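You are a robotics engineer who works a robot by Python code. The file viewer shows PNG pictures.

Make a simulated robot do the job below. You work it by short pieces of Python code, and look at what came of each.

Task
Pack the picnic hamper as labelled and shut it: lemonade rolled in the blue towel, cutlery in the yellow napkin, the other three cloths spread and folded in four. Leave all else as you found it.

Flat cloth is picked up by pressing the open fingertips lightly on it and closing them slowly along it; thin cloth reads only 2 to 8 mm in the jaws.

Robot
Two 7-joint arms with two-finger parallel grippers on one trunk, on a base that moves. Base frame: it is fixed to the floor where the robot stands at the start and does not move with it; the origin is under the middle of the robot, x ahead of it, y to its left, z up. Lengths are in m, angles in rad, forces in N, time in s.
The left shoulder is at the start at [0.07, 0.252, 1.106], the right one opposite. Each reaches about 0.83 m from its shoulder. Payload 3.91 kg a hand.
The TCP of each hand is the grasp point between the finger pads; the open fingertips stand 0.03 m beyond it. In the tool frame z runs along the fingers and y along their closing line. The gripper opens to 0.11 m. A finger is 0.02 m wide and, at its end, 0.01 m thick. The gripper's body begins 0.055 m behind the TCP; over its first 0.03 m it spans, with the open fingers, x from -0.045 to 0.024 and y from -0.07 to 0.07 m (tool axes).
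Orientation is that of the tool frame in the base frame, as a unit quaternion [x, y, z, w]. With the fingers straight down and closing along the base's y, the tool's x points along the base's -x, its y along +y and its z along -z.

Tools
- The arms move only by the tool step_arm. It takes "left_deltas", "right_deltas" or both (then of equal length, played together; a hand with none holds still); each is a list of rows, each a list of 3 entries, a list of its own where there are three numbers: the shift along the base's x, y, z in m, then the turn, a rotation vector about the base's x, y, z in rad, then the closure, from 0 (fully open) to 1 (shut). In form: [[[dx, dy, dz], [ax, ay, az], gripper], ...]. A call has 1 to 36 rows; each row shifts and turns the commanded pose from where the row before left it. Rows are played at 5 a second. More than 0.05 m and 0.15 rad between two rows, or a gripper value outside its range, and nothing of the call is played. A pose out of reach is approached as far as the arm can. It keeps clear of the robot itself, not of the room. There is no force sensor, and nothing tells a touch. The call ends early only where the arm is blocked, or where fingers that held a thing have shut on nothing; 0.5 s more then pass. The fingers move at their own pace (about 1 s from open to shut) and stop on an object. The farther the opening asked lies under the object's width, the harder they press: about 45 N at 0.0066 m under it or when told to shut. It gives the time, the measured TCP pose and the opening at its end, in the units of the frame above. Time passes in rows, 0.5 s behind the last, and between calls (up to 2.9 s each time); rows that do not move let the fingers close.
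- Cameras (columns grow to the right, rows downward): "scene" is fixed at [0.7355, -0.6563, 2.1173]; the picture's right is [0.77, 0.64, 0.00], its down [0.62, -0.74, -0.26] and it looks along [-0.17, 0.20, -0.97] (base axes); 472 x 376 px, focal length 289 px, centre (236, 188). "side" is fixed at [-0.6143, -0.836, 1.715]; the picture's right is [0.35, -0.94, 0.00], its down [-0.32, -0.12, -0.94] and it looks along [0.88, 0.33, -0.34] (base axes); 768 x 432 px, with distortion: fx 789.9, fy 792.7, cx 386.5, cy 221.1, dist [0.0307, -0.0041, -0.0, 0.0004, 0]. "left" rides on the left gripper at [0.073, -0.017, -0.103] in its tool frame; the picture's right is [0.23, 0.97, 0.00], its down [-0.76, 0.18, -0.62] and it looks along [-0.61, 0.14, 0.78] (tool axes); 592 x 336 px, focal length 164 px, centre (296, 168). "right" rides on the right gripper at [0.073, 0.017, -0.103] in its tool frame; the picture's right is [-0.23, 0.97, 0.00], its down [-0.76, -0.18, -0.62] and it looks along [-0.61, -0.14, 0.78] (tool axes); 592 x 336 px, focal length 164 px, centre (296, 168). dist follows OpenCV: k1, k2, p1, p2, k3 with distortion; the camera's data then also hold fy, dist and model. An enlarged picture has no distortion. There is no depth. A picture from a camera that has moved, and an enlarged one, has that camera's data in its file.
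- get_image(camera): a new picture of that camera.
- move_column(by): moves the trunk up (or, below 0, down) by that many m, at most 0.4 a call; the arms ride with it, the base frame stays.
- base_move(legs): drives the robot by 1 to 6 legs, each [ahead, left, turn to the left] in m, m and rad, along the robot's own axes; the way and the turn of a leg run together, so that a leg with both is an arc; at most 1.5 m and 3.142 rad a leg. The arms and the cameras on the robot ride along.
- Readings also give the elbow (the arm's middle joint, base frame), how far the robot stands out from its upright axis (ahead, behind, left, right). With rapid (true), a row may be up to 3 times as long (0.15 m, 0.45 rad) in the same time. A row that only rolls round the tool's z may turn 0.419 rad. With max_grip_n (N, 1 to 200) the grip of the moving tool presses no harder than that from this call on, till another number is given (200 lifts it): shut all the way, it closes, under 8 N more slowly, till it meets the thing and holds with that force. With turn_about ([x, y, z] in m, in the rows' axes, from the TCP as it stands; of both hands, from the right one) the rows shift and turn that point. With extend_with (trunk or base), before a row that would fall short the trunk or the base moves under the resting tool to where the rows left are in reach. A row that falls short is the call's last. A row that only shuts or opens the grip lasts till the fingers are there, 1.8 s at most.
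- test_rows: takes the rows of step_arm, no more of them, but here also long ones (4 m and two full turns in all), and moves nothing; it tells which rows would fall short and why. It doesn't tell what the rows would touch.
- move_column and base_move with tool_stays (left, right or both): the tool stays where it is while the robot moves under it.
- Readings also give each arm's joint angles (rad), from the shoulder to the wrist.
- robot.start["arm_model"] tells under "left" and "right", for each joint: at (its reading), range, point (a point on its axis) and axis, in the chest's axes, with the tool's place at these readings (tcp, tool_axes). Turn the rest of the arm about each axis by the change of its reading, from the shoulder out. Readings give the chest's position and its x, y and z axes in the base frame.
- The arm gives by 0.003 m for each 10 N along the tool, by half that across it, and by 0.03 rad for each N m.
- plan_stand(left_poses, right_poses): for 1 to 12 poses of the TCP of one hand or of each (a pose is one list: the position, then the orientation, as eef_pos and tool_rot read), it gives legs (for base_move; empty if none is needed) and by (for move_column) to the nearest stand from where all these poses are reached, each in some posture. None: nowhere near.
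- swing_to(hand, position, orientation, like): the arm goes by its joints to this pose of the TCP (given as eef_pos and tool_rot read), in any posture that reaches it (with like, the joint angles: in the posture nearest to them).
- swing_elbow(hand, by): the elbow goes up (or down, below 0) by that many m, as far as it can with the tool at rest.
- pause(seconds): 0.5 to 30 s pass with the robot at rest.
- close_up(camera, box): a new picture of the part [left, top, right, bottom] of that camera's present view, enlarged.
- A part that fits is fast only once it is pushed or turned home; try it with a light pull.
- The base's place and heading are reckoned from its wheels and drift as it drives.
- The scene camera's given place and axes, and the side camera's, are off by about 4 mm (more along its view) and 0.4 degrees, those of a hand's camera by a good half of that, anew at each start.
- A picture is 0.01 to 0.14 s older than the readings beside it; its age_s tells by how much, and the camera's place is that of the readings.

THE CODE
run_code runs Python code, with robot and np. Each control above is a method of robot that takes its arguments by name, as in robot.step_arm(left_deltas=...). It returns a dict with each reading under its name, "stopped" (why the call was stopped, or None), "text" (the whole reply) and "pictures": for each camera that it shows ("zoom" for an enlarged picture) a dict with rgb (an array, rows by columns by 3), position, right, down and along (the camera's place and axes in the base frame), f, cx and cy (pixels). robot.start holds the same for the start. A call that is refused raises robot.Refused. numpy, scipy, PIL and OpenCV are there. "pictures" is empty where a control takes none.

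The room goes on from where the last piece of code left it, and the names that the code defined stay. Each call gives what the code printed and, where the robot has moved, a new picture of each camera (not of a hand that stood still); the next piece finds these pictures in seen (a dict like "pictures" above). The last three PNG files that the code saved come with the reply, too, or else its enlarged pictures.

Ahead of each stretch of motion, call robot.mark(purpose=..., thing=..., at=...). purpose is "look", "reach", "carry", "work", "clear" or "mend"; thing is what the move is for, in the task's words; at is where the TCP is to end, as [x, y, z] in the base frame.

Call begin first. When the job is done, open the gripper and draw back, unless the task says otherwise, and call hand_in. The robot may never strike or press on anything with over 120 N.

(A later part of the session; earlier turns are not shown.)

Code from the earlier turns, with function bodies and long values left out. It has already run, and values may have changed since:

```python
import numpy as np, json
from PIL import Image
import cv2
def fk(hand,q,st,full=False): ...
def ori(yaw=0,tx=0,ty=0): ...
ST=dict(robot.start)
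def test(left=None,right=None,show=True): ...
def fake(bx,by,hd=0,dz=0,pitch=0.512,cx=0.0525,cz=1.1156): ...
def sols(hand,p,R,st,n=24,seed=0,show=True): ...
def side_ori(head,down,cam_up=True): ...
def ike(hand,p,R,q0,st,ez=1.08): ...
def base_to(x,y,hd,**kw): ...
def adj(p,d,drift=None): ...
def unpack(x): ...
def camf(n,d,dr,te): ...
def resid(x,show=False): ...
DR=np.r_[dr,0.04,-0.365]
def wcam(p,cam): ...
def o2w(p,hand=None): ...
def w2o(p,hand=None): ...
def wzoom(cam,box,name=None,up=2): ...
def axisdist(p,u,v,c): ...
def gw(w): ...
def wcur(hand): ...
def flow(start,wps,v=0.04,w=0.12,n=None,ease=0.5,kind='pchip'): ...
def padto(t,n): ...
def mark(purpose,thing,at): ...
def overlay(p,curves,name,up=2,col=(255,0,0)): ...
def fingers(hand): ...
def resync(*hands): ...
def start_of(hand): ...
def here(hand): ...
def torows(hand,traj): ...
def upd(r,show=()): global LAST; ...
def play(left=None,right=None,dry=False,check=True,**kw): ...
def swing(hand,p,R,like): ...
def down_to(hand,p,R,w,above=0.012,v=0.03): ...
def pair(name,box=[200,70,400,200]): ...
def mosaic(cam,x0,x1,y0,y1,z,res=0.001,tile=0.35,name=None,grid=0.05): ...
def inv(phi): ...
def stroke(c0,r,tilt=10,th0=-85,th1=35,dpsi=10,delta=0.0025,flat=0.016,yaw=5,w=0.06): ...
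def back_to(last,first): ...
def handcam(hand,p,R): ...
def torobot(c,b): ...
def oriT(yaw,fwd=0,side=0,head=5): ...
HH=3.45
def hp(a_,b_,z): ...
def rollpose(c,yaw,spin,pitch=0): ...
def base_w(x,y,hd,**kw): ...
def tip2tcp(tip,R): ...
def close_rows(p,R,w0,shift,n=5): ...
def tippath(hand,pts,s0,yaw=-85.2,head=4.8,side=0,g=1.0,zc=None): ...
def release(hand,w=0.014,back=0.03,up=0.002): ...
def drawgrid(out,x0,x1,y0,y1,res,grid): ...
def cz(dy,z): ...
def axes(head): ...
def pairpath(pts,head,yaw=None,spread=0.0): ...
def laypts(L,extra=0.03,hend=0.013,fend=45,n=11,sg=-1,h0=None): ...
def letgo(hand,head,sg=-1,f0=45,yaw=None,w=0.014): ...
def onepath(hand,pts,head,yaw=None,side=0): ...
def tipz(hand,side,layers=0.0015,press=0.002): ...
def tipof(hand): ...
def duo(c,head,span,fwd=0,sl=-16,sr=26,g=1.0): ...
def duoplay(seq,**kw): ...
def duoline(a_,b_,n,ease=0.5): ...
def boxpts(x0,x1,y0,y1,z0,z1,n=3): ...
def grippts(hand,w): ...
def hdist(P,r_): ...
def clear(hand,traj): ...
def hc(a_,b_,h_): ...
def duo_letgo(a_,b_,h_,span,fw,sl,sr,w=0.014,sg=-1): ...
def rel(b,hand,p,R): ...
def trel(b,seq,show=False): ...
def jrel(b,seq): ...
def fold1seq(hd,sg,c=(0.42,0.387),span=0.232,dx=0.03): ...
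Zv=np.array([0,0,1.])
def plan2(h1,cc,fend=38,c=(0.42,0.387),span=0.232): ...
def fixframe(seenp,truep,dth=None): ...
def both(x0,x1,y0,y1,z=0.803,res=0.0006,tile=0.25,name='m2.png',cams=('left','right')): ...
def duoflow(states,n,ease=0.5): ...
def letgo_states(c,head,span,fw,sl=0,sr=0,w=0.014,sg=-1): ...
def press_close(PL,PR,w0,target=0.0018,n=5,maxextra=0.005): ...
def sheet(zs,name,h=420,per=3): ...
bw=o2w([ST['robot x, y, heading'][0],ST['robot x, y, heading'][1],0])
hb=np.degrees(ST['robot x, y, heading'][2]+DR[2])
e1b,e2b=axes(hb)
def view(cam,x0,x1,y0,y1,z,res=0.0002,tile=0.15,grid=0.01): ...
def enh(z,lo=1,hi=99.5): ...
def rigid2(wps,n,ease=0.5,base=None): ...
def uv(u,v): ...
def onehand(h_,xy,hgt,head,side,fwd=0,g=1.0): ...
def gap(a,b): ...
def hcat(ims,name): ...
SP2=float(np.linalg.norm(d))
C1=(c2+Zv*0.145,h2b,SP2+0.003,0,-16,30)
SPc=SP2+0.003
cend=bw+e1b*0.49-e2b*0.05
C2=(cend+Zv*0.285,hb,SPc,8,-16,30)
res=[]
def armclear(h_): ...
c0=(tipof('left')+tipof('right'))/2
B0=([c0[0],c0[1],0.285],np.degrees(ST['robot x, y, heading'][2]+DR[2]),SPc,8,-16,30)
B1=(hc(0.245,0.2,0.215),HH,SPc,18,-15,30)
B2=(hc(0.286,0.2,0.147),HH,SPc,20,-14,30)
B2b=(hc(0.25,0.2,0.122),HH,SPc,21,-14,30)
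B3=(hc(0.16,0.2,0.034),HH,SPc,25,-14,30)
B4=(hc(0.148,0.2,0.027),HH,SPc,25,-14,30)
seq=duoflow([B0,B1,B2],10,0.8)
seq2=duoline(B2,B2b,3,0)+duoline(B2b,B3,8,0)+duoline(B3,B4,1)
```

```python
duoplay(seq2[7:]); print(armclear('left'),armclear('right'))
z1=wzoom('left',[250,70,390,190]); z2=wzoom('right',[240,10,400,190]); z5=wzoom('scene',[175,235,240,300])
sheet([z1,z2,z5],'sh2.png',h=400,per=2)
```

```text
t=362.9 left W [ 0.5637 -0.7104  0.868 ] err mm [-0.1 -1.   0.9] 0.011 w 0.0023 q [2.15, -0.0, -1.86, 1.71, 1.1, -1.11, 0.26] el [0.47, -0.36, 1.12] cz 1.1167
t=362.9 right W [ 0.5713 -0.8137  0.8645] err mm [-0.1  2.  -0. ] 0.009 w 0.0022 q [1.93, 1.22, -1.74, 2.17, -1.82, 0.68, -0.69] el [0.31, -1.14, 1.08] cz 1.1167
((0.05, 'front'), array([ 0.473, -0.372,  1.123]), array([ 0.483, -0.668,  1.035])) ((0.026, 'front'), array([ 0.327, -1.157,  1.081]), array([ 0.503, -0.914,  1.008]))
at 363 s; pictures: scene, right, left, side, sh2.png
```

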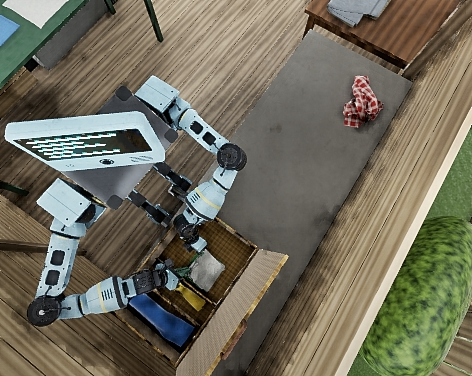

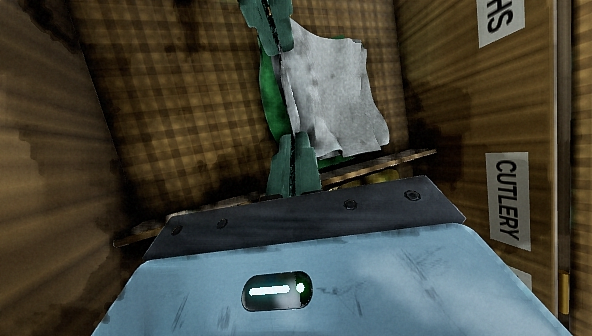

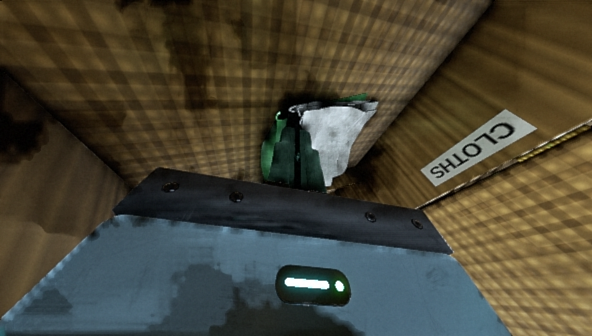

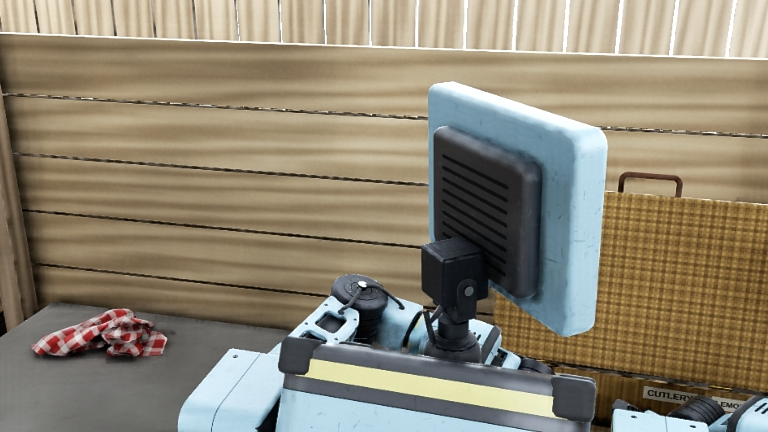

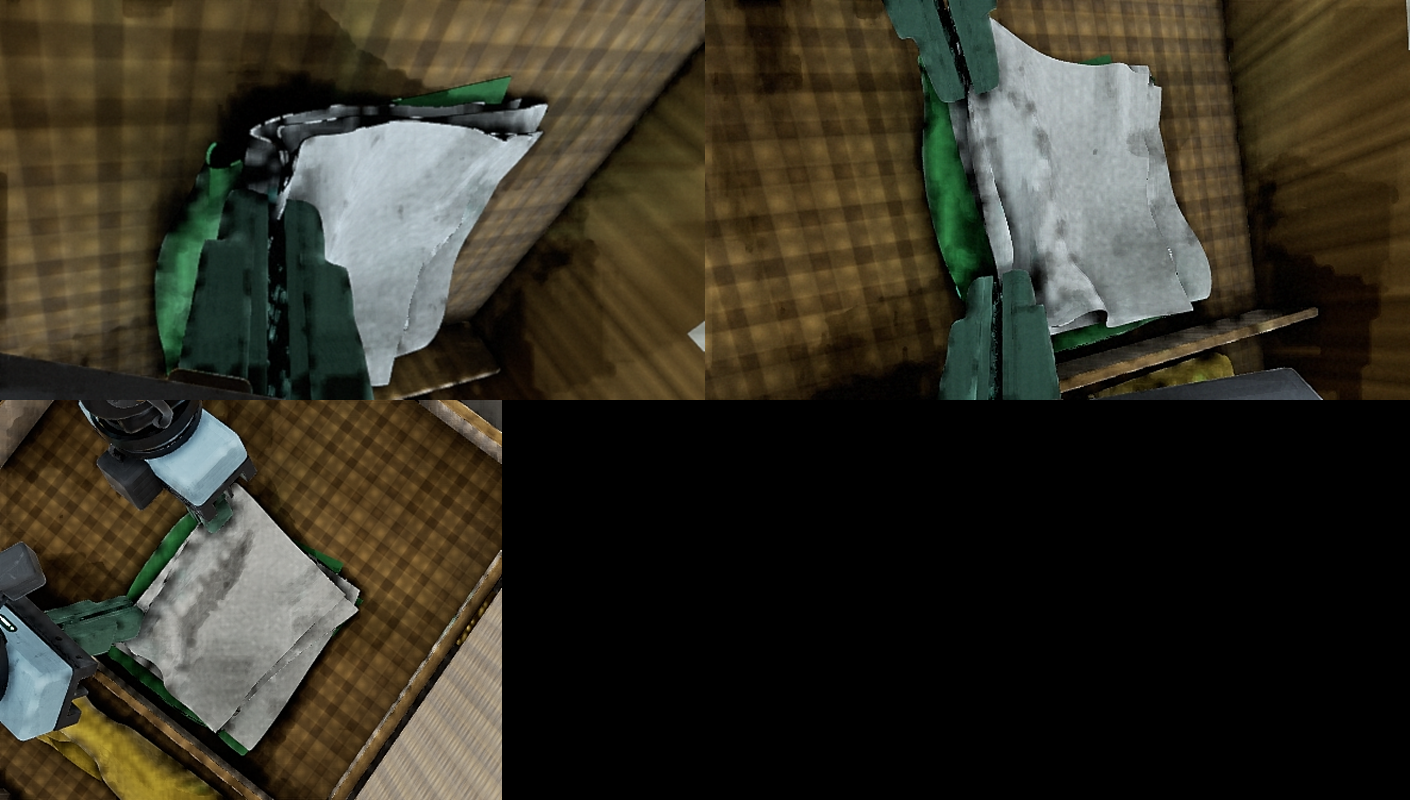

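```python
seq=duo_letgo(0.148,0.2,0.027,SPc,25,-14,30)
U0=(hc(0.126,0.2,0.072),HH,SPc,25,-14,30,gw(0.014)); U1=(hc(0.135,0.185,0.14),HH,SPc+0.03,18,-12,23,gw(0.02)); U2=(hc(0.14,0.13,0.22),HH,0.19,8,-4,8,gw(0.03))
seq+=duoflow([U0,U1,U2],7,0.3)
print(clear('left',[a[0] for a in seq]),clear('right',[a[1] for a in seq]),min(gap(*a)[0] for a in seq))
if duoplay(seq,dry=True):
    mark('clear','white cloth',seq[-1][0][0]); duoplay(seq)
    z1=wzoom('right',[260,35,375,150]); z2=wzoom('left',[255,95,345,185]); z3=wzoom('scene',[175,235,240,300])
    sheet([z1,z2,z3],'sh2.png',h=440,per=2)
    _=both(0.50,0.78,-0.90,-0.62,z=0.825,cams=('right','scene'),res=0.0005)
```

```text
((0.016, 'front'), 4) ((0.017, 'front'), 3) 0.024
13 rows: every row is in reach
t=366.7 left W [ 0.5562 -0.592   1.0623] err mm [-0.6 -0.   0.4] 0.004 w 0.0304 q [2.44, 0.26, -1.56, 1.7, 1.79, -1.54, -0.13] el [0.44, -0.27, 1.22] cz 1.1169
t=366.7 right W [ 0.5675 -0.7874  1.0607] err mm [-1.1  0.5  0.2] 0.002 w 0.0311 q [2.44, 0.88, -1.58, 2.0, -1.32, 1.53, -0.44] el [0.38, -1.07, 1.19] cz 1.1169
at 367 s; pictures: scene, right, left, side, sh2.png, m2.png
```

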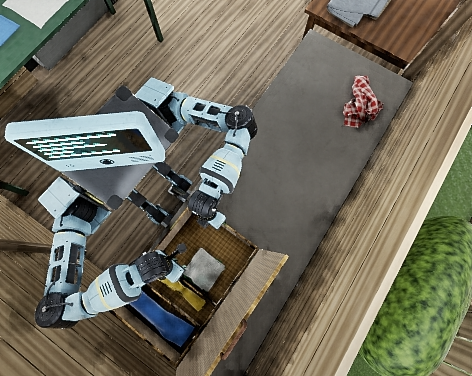

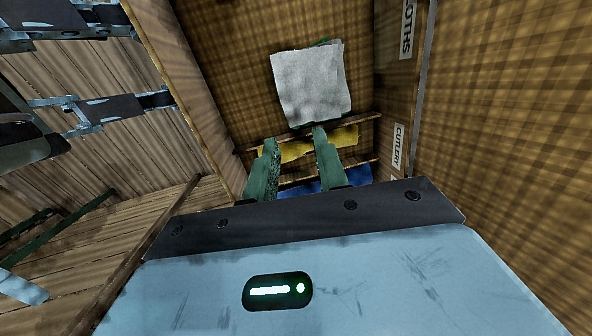

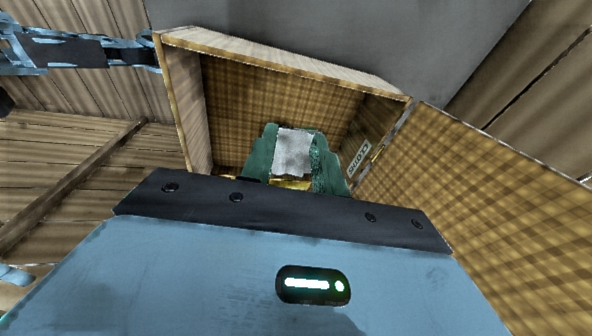

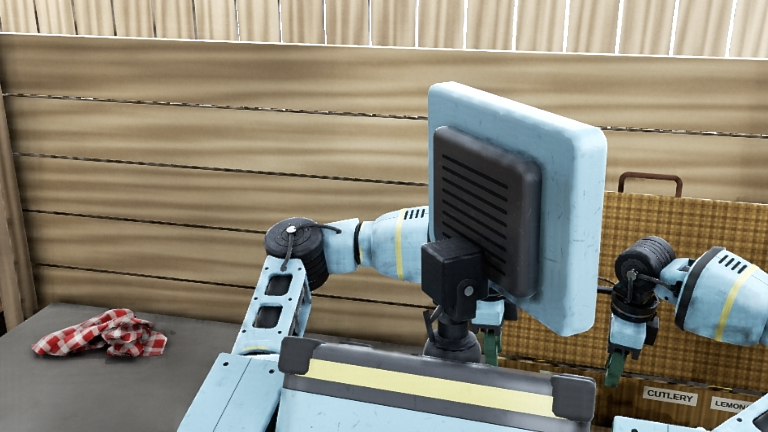

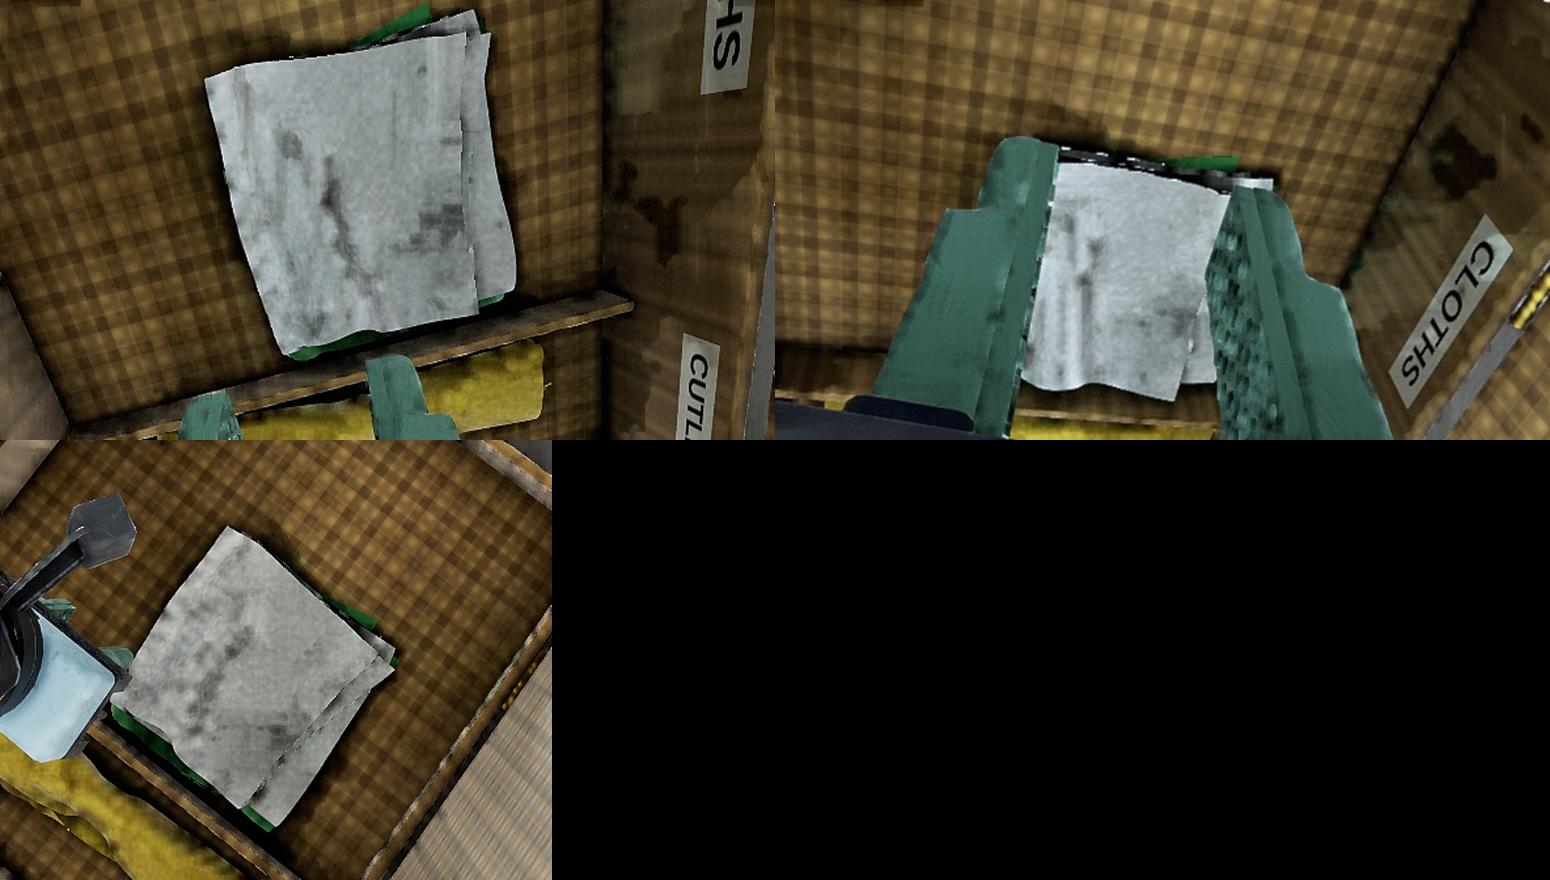

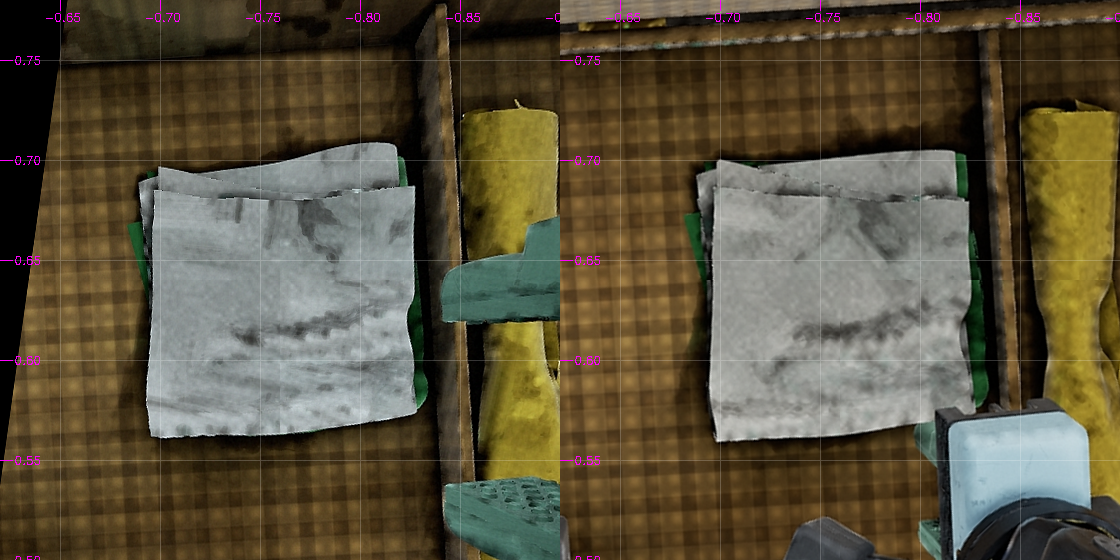

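```python
RS=wzoom('scene',[335,68,395,135]); Image.fromarray(cv2.resize(RS['rgb'],None,fx=3,fy=3,interpolation=cv2.INTER_CUBIC)).save('rs.png')
m=view('scene',0.58,0.85,0.18,0.55,0.805,res=0.0003,tile=0.14,grid=0.02); Image.fromarray(m).save('v1.png')
RD=wzoom('side',[25,295,175,370]); Image.fromarray(cv2.resize(RD['rgb'],None,fx=2,fy=2,interpolation=cv2.INTER_CUBIC)).save('rd.png')
```

```text
at 367 s; pictures: rs.png, v1.png, rd.png
```

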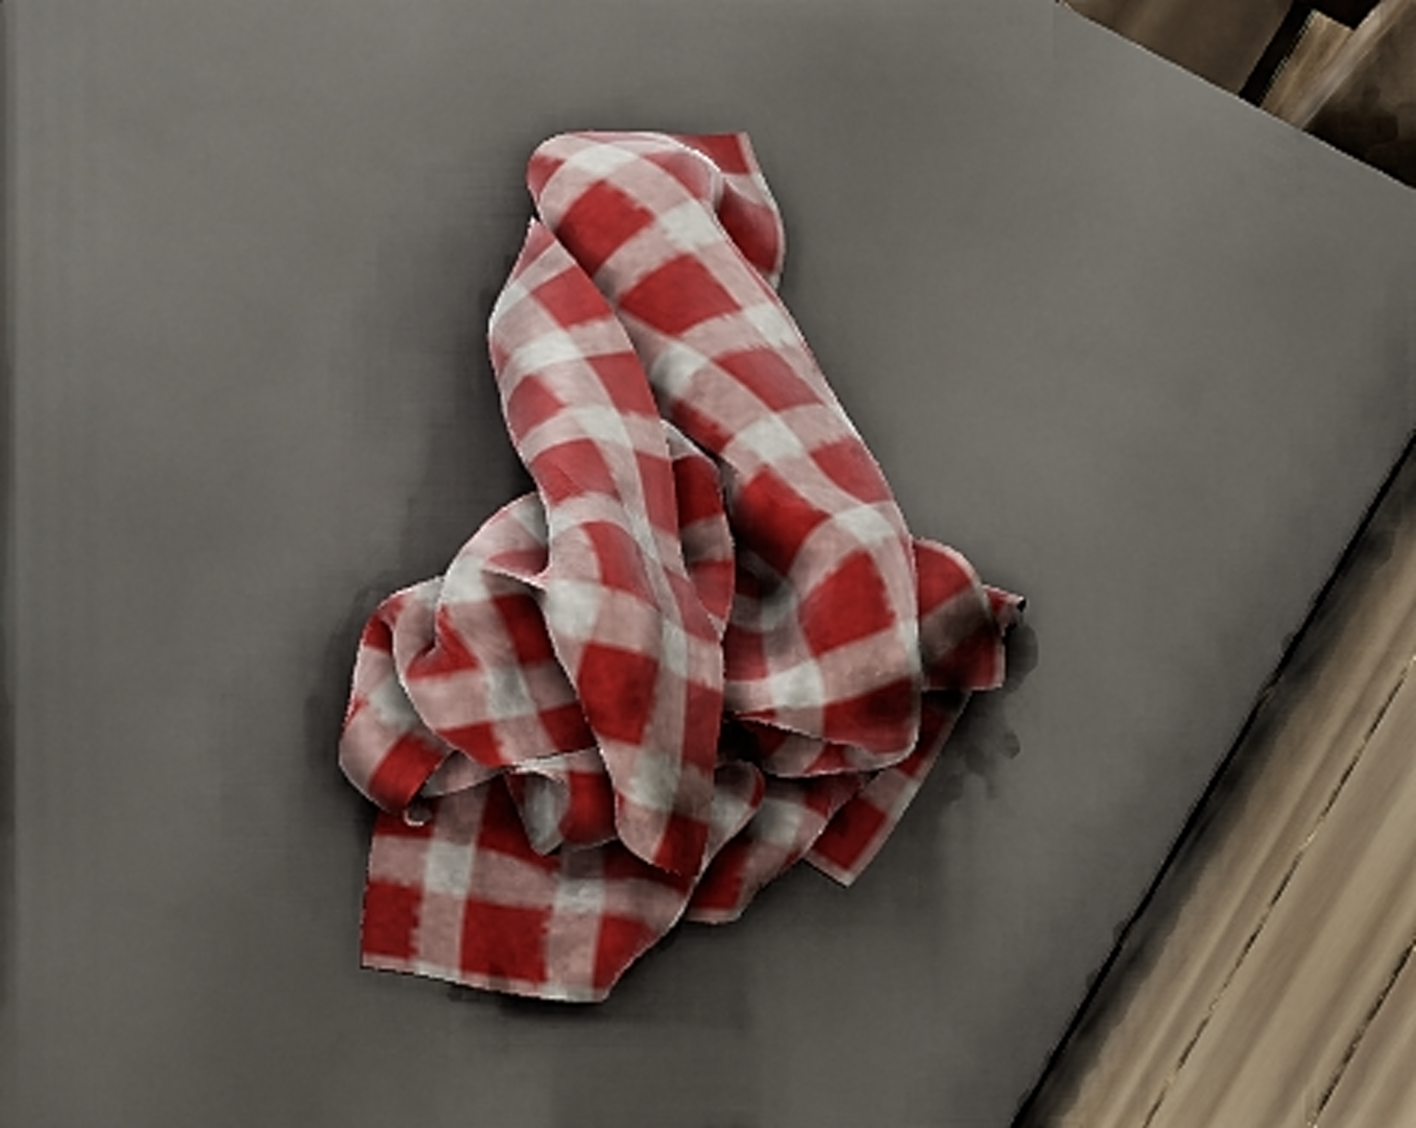

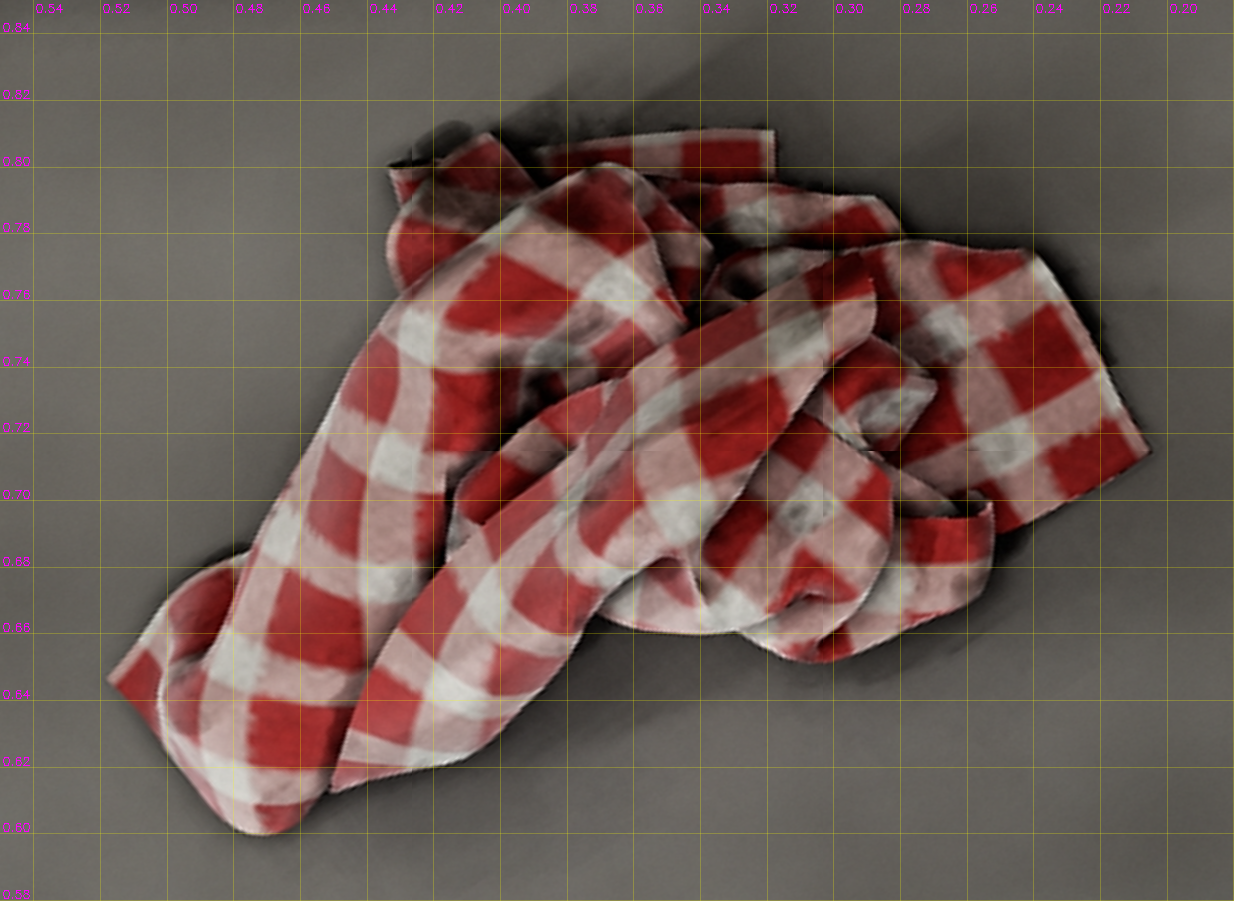

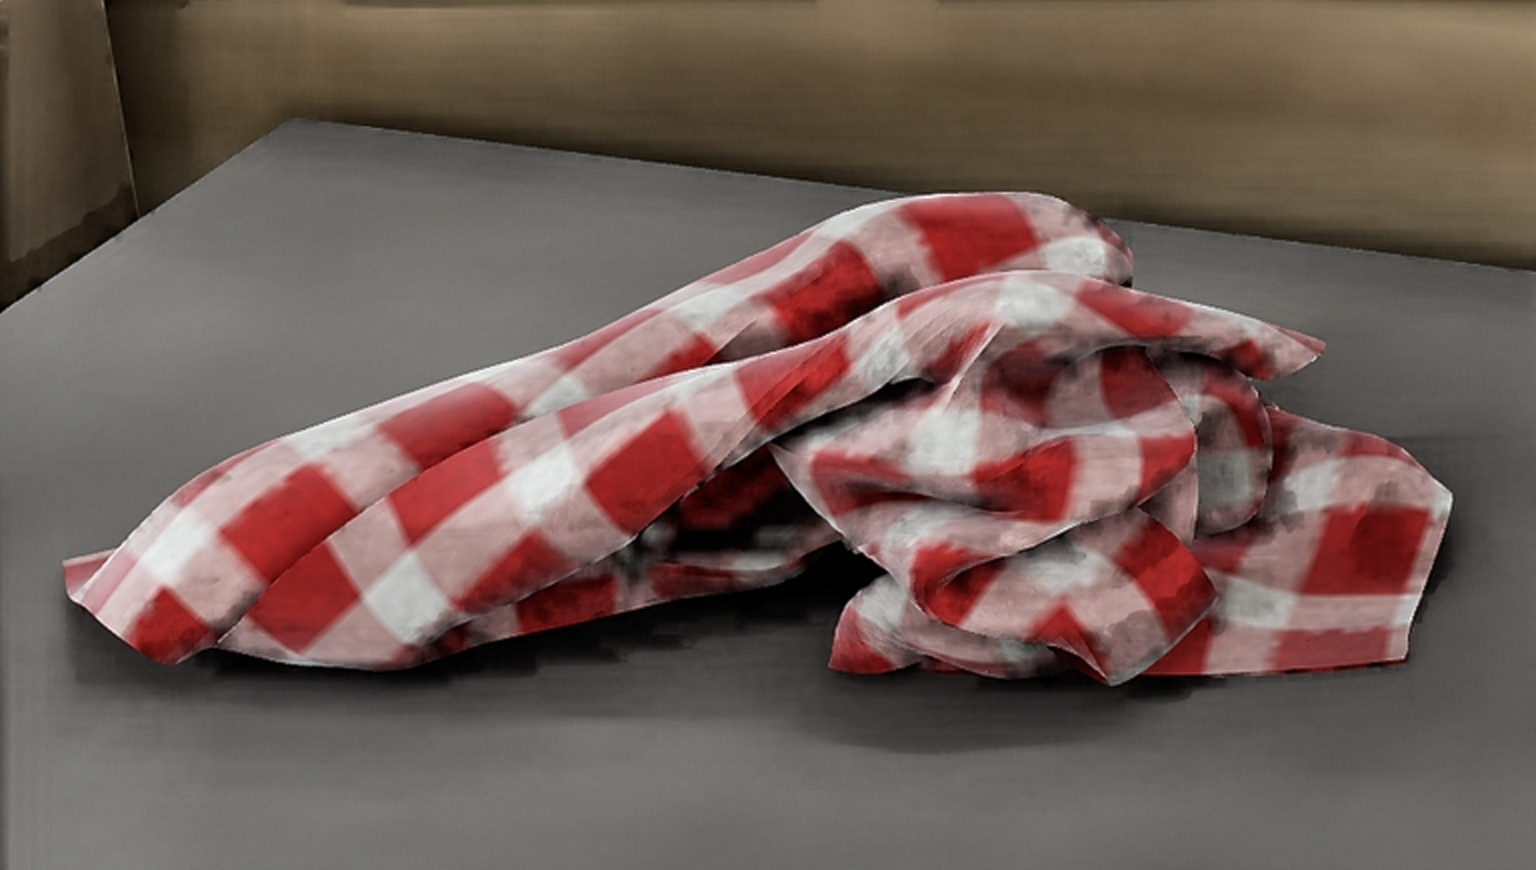

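```python
K1=np.array([0.715,0.206,0]); ea=np.array([0.87,0.49,0]); eb=np.array([-0.49,0.87,0]); pK=K1+ea*0.026+eb*0.012; pK[2]=0.8315
QK=ori(29-90)
for b in [(0.07,0.17,0.25),(0.08,0.17,0.25),(0.08,0.15,0.3),(0.09,0.18,0.15),(0.06,0.17,0.25)]:
    r=test(right=[rel(b,'right',pK+[-0.1,-0.05,0.15],QK),rel(b,'right',pK+[0,0,0.08],QK),rel(b,'right',pK,QK),rel(b,'right',pK+[0.015,0,0],QK)],show=False); print(b,r['text'][:200])
```

```text
(0.07, 0.17, 0.25) every row is in reach
(0.08, 0.17, 0.25) every row is in reach
(0.08, 0.15, 0.3) every row is in reach
(0.09, 0.18, 0.15) every row is in reach
(0.06, 0.17, 0.25) every row is in reach
at 367 s; pictures: scene, side
```

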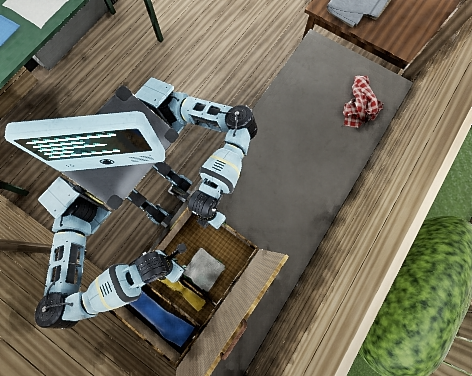

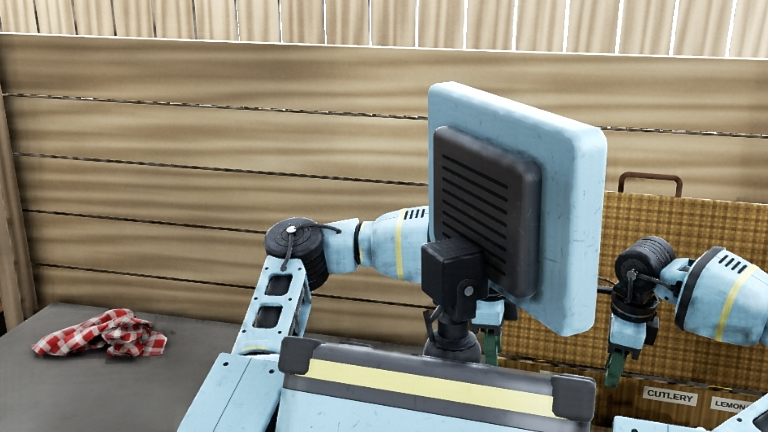

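```python
mark('reach','red checked cloth',pK)
r=base_w(0.07,0.175,0.25)
_=both(0.25,0.90,0.10,0.62,z=0.803,cams=('left','right'),res=0.0008)
```

```text
base [0.0714, 0.1693, 0.23] out [0.52, 0.3, 0.37, 0.55] chest [0.1211, 0.1832, 1.1171] t 374.2
at 374 s; pictures: scene, right, left, side, m2.png
```

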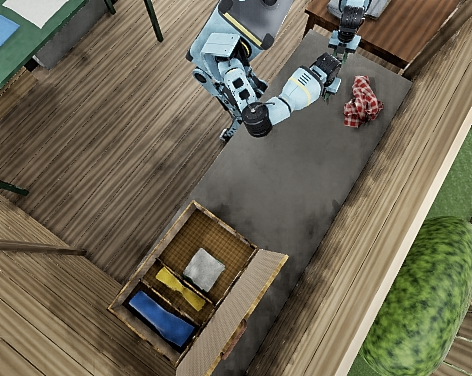

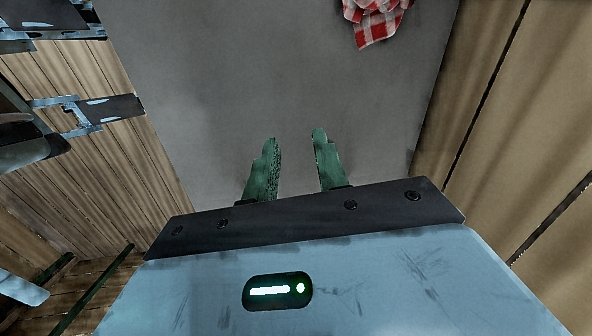

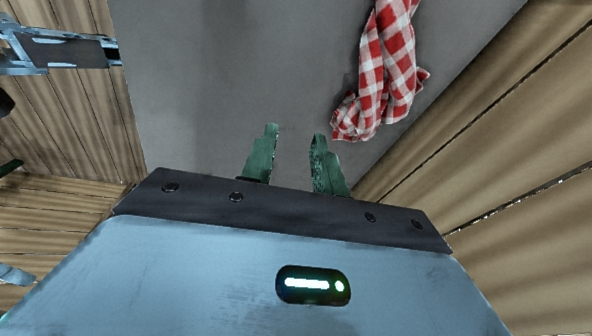

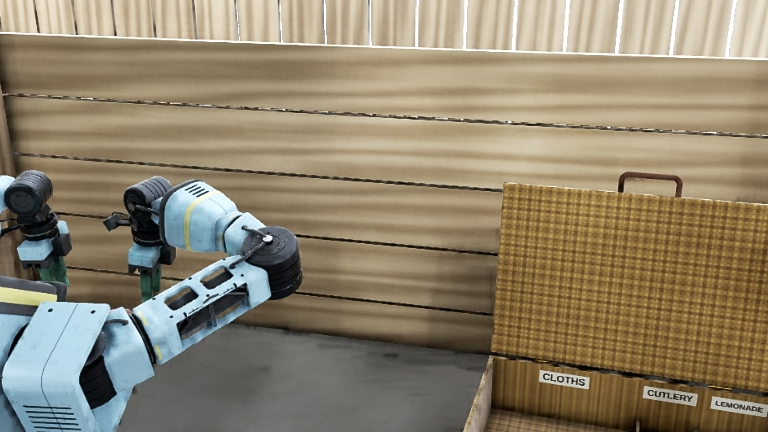

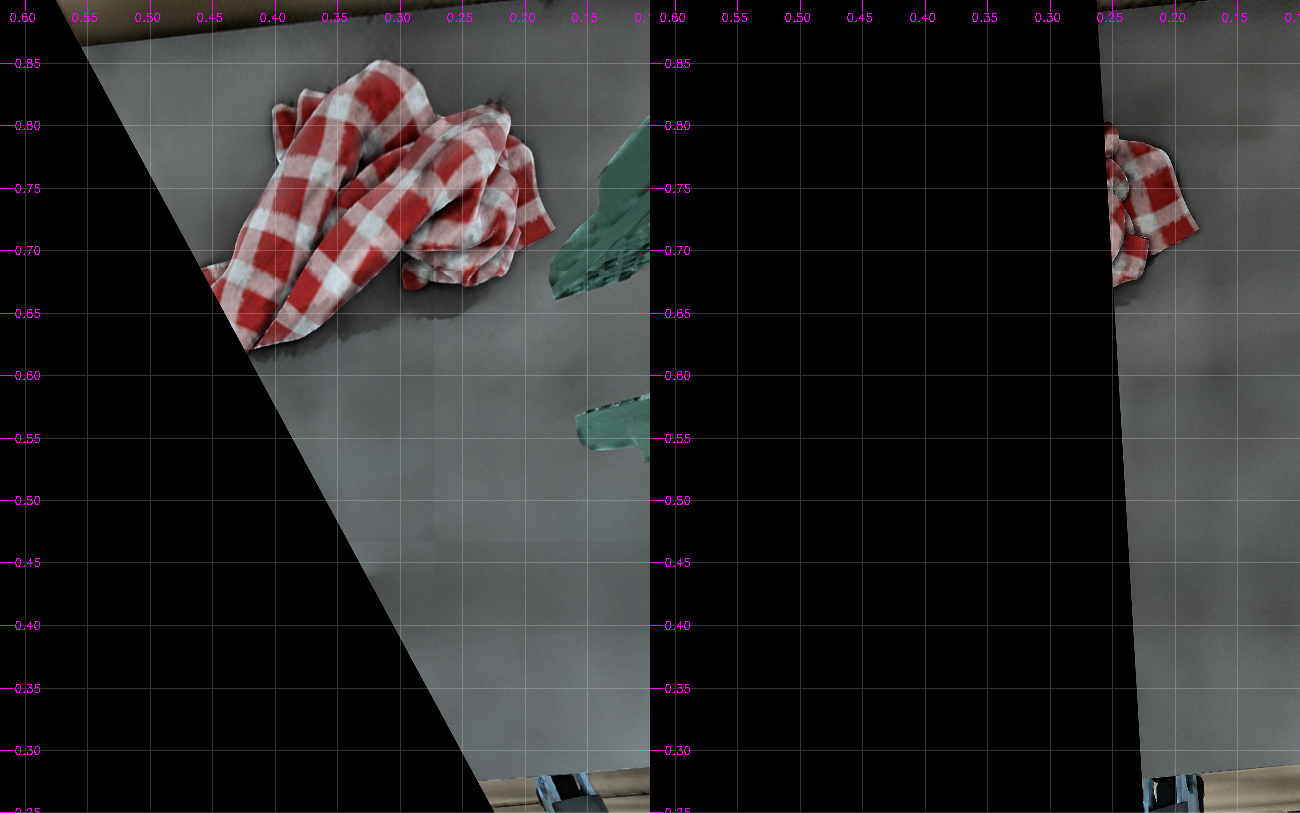

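```python
fixframe([(0.718,0.180)],[(0.7155,0.206)],0.008)
W0=0.03
tr=flow(here('right'),[(pK+[-0.06,-0.04,0.15],ori(-70),gw(W0)),(pK+[0,0,0.06],QK,gw(W0))],v=0.04)
hL=np.array([0.47,0.44,1.03])
tl=flow(here('left'),[(hL,ori(-80),gw(W0))],n=len(tr))
print(min(gap(a,b)[0] for a,b in zip(tl,tr)))
if play(left=tl,right=tr,dry=True):
    play(left=tl,right=tr)
    a_=view('right',0.66,0.82,0.17,0.33,0.805,res=0.00025); Image.fromarray(a_).save('v1.png')
    z1=wzoom('right',[200,0,440,160],'a1.png',up=2); z2=wzoom('left',[300,40,500,200],'a2.png',up=2)
```

```text
dth 0.008 DR [-0.0113 -0.0011  0.0313  0.0714  0.1693]
0.048
8 rows: every row is in reach
t=376.3 left W [0.4701 0.4402 1.03  ] err mm [0.1 0.2 0. ] 0.003 w 0.0304 q [2.37, 0.66, -1.58, 1.89, 1.84, -1.66, -0.42] el [0.3, 0.67, 1.19] cz 1.1163
t=376.3 right W [0.7313 0.229  0.891 ] err mm [-0.4 -0.1 -0.5] 0.002 w 0.0311 q [2.09, 0.18, -1.72, 0.86, -1.46, 1.46, -1.14] el [0.53, -0.01, 1.11] cz 1.1163
at 376 s; pictures: scene, right, left, side, v1.png, a1.png, a2.png
```

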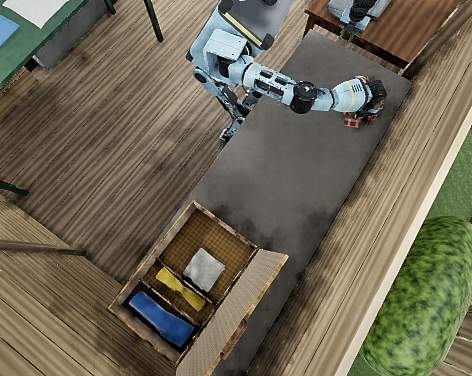

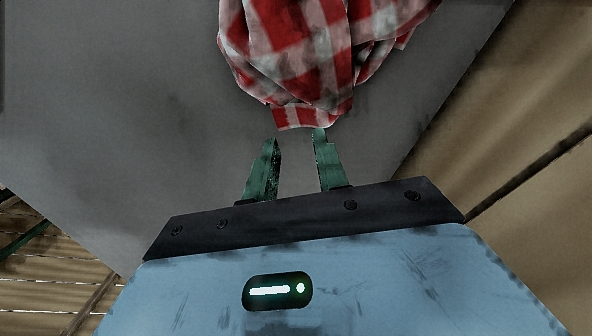

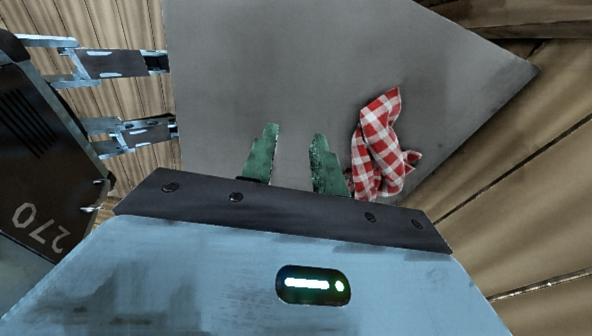

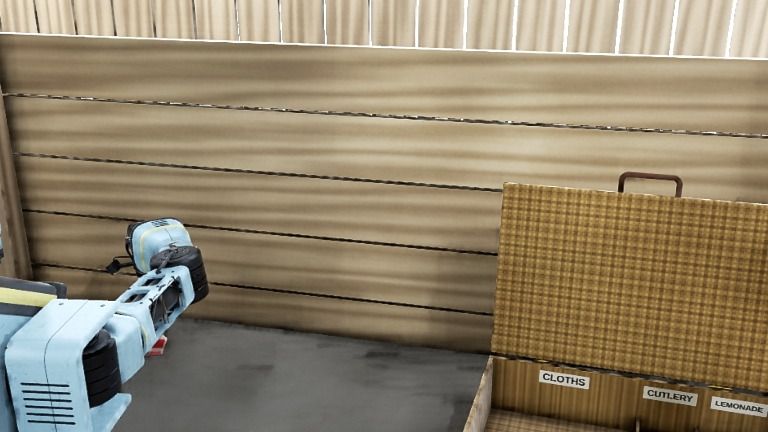

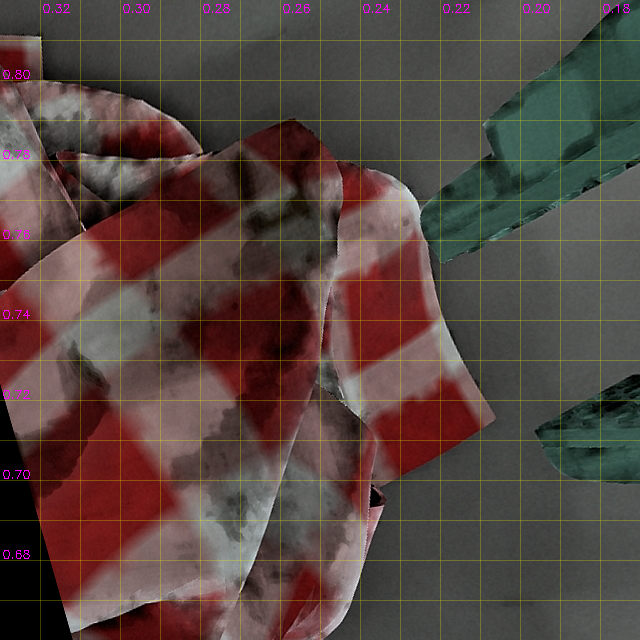

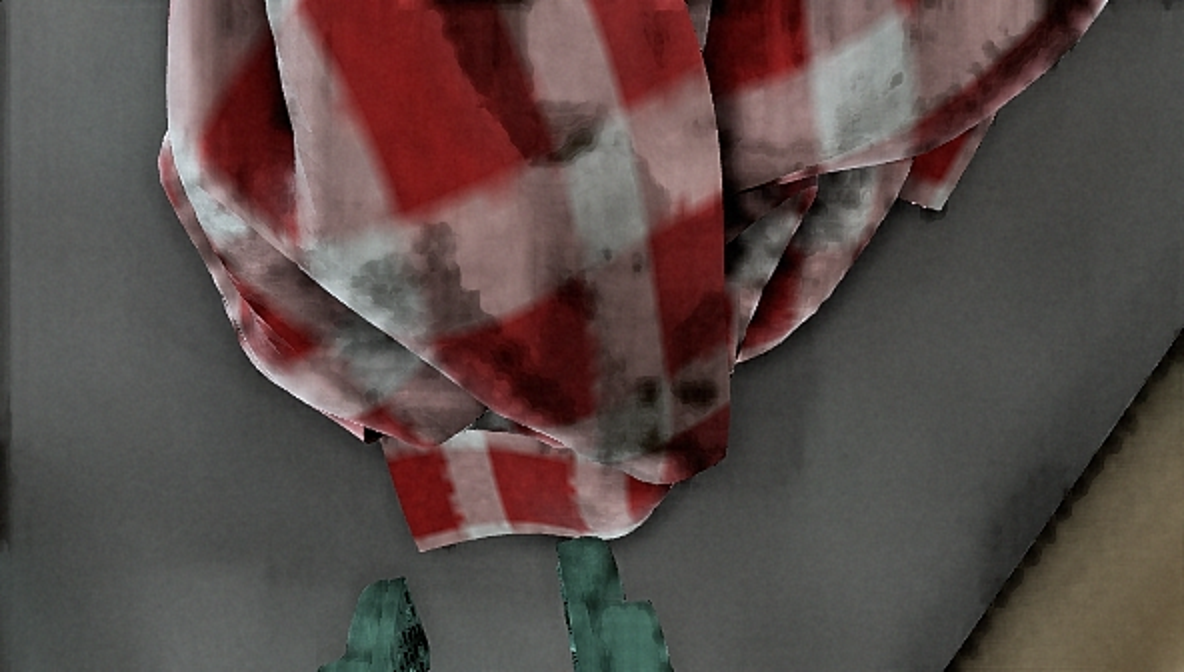

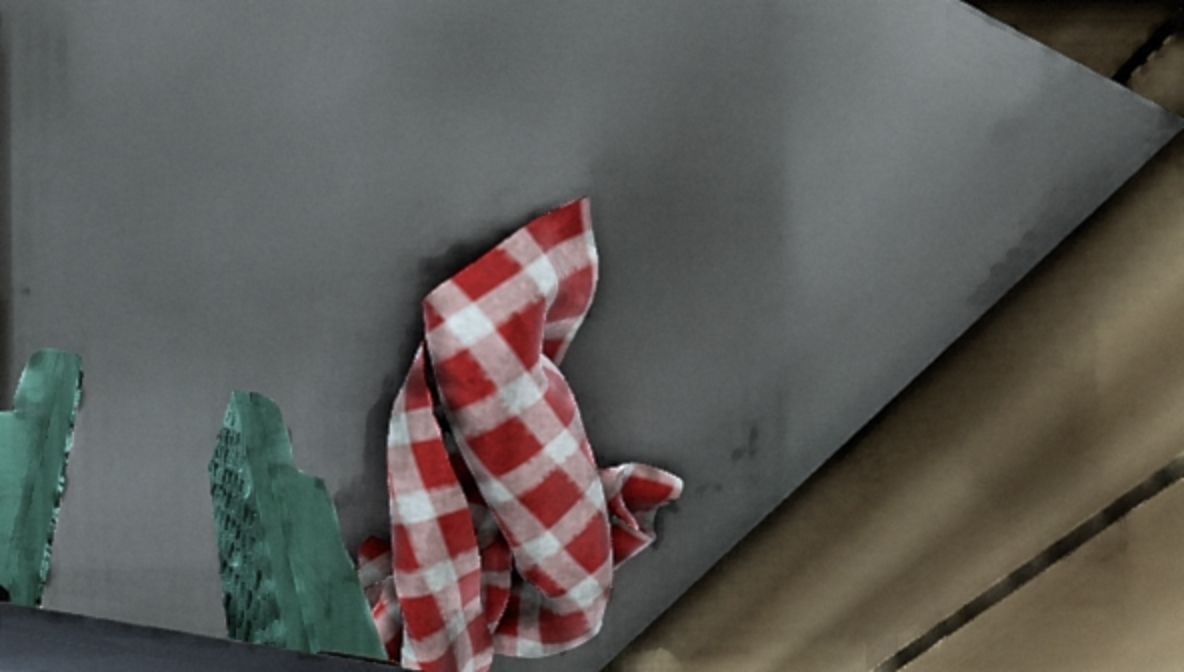

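```python
W0=0.034; QK=ori(25-90); pK=np.array([0.7327,0.2268,0.8315])
tr=flow(here('right'),[(pK+[0,0,0.014],QK,gw(W0))],v=0.025)+[(pK+[0,0,0.006],QK,gw(W0))]
play(right=tr)
press_close(None,(pK-[0,0,0.0008],QK),W0,target=0.0022,n=5)
z1=wzoom('right',[220,40,400,180],'a1.png',up=1)
```

```text
t=377.3 right W [0.7327 0.2271 0.8375] err mm [0.  0.3 0. ] 0.002 w 0.034 q [2.01, 0.16, -1.74, 0.81, -1.5, 1.39, -1.1] el [0.52, -0.01, 1.08] cz 1.1162
t=377.8 right W [0.7328 0.2272 0.8322] err mm [0.1 0.4 1.5] 0.003 w 0.034 q [2.0, 0.16, -1.74, 0.8, -1.5, 1.38, -1.1] el [0.52, -0.0, 1.07] cz 1.1163
t=385.6 right W [0.7328 0.2273 0.8319] err mm [0.1 0.5 1.9] 0.006 w 0.0 q [2.0, 0.16, -1.74, 0.8, -1.5, 1.38, -1.1] el [0.52, -0.0, 1.07] cz 1.1163
at 386 s; pictures: scene, right, side, a1.png
```

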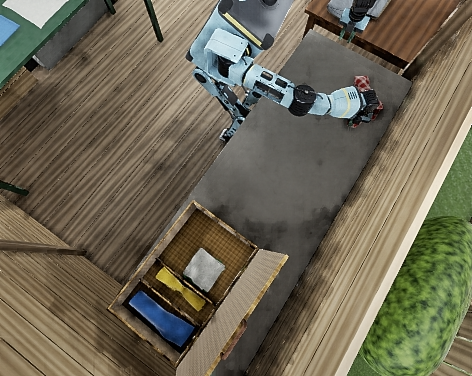

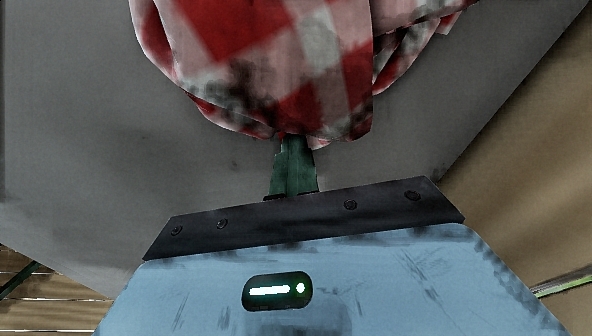

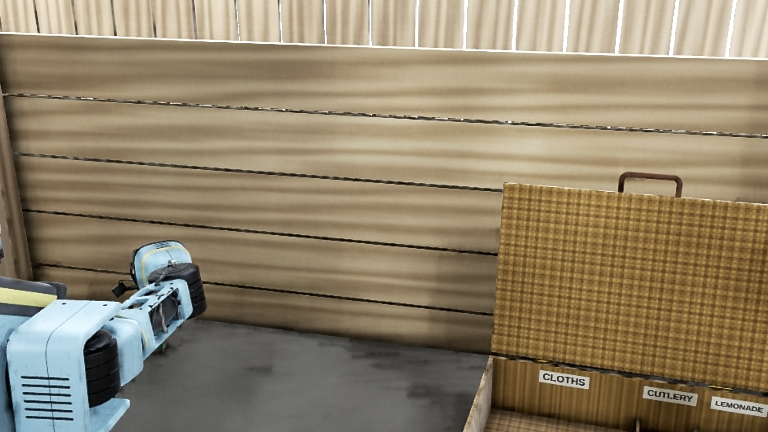

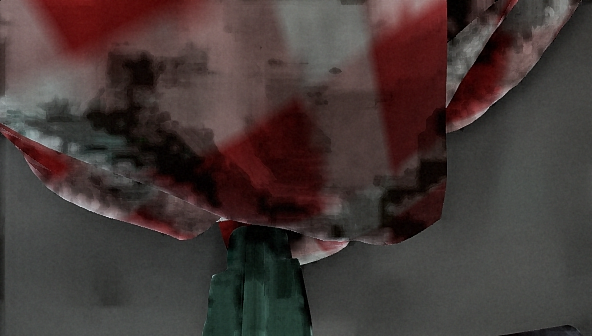

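```python
z1=wzoom('right',[255,115,345,170]); z2=wzoom('scene',[338,105,378,135]); z3=wzoom('side',[135,330,185,365]); z4=wzoom('left',[330,150,400,205])
sheet([enh(z1),enh(z2),enh(z3),enh(z4)],'sh2.png',h=440,per=2); print(LAST['text'][:300])
```

```text
time_s: 385.6
left_eef_pos: [0.4881, 0.4276, 1.0307]
left_tool_rot: [0.654, 0.756, 0.001, 0.001]
left_gripper_width: 0.0304
left_joint angles: [2.37, 0.663, -1.581, 1.894, 1.838, -1.656, -0.415]
left_elbow: [0.3011, 0.671, 1.1859]
right_eef_pos: [0.7405, 0.2077, 0.8269]
right_tool_rot: [0.552, 0.834
at 386 s; pictures: sh2.png
```

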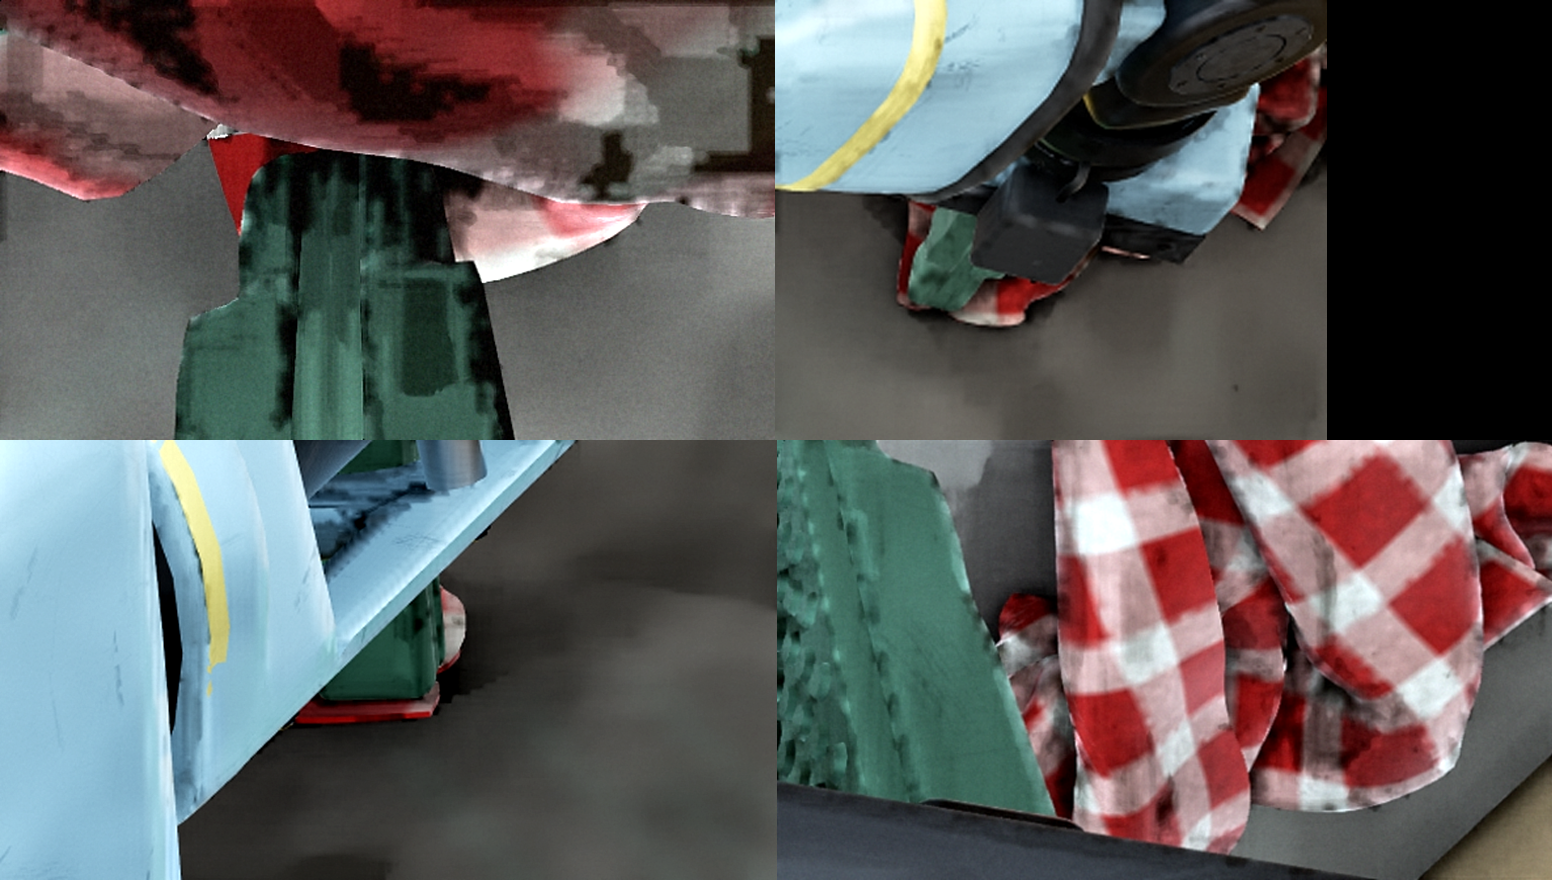

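```python
mark('mend','red checked cloth',pK)
p0=here('right')[0]; W0=0.032; ek=np.array([0.906,0.423,0]); pK2=pK+ek*0.011
play(right=[(p0+[0,0,0.006],QK,1.0),(p0+[0,0,0.012]+ek*0.005,QK,gw(0.015)),(pK2+[0,0,0.012],QK,gw(W0)),(pK2+[0,0,0.008],QK,gw(W0))])
z1=wzoom('right',[245,105,355,170]); z2=wzoom('scene',[338,105,378,135]); z3=wzoom('side',[135,330,185,365])
sheet([enh(z1),enh(z2),enh(z3)],'sh2.png',h=440,per=2)
a_=view('right',0.68,0.80,0.18,0.28,0.804,res=0.0002); Image.fromarray(a_).save('v1.png')
```

```text
t=386.8 right W [0.7427 0.2322 0.8397] err mm [-0.   0.7  0.2] 0.005 w 0.0319 q [2.0, 0.11, -1.73, 0.69, -1.49, 1.4, -1.16] el [0.52, 0.01, 1.08] cz 1.1162
at 387 s; pictures: scene, right, side, sh2.png, v1.png
```

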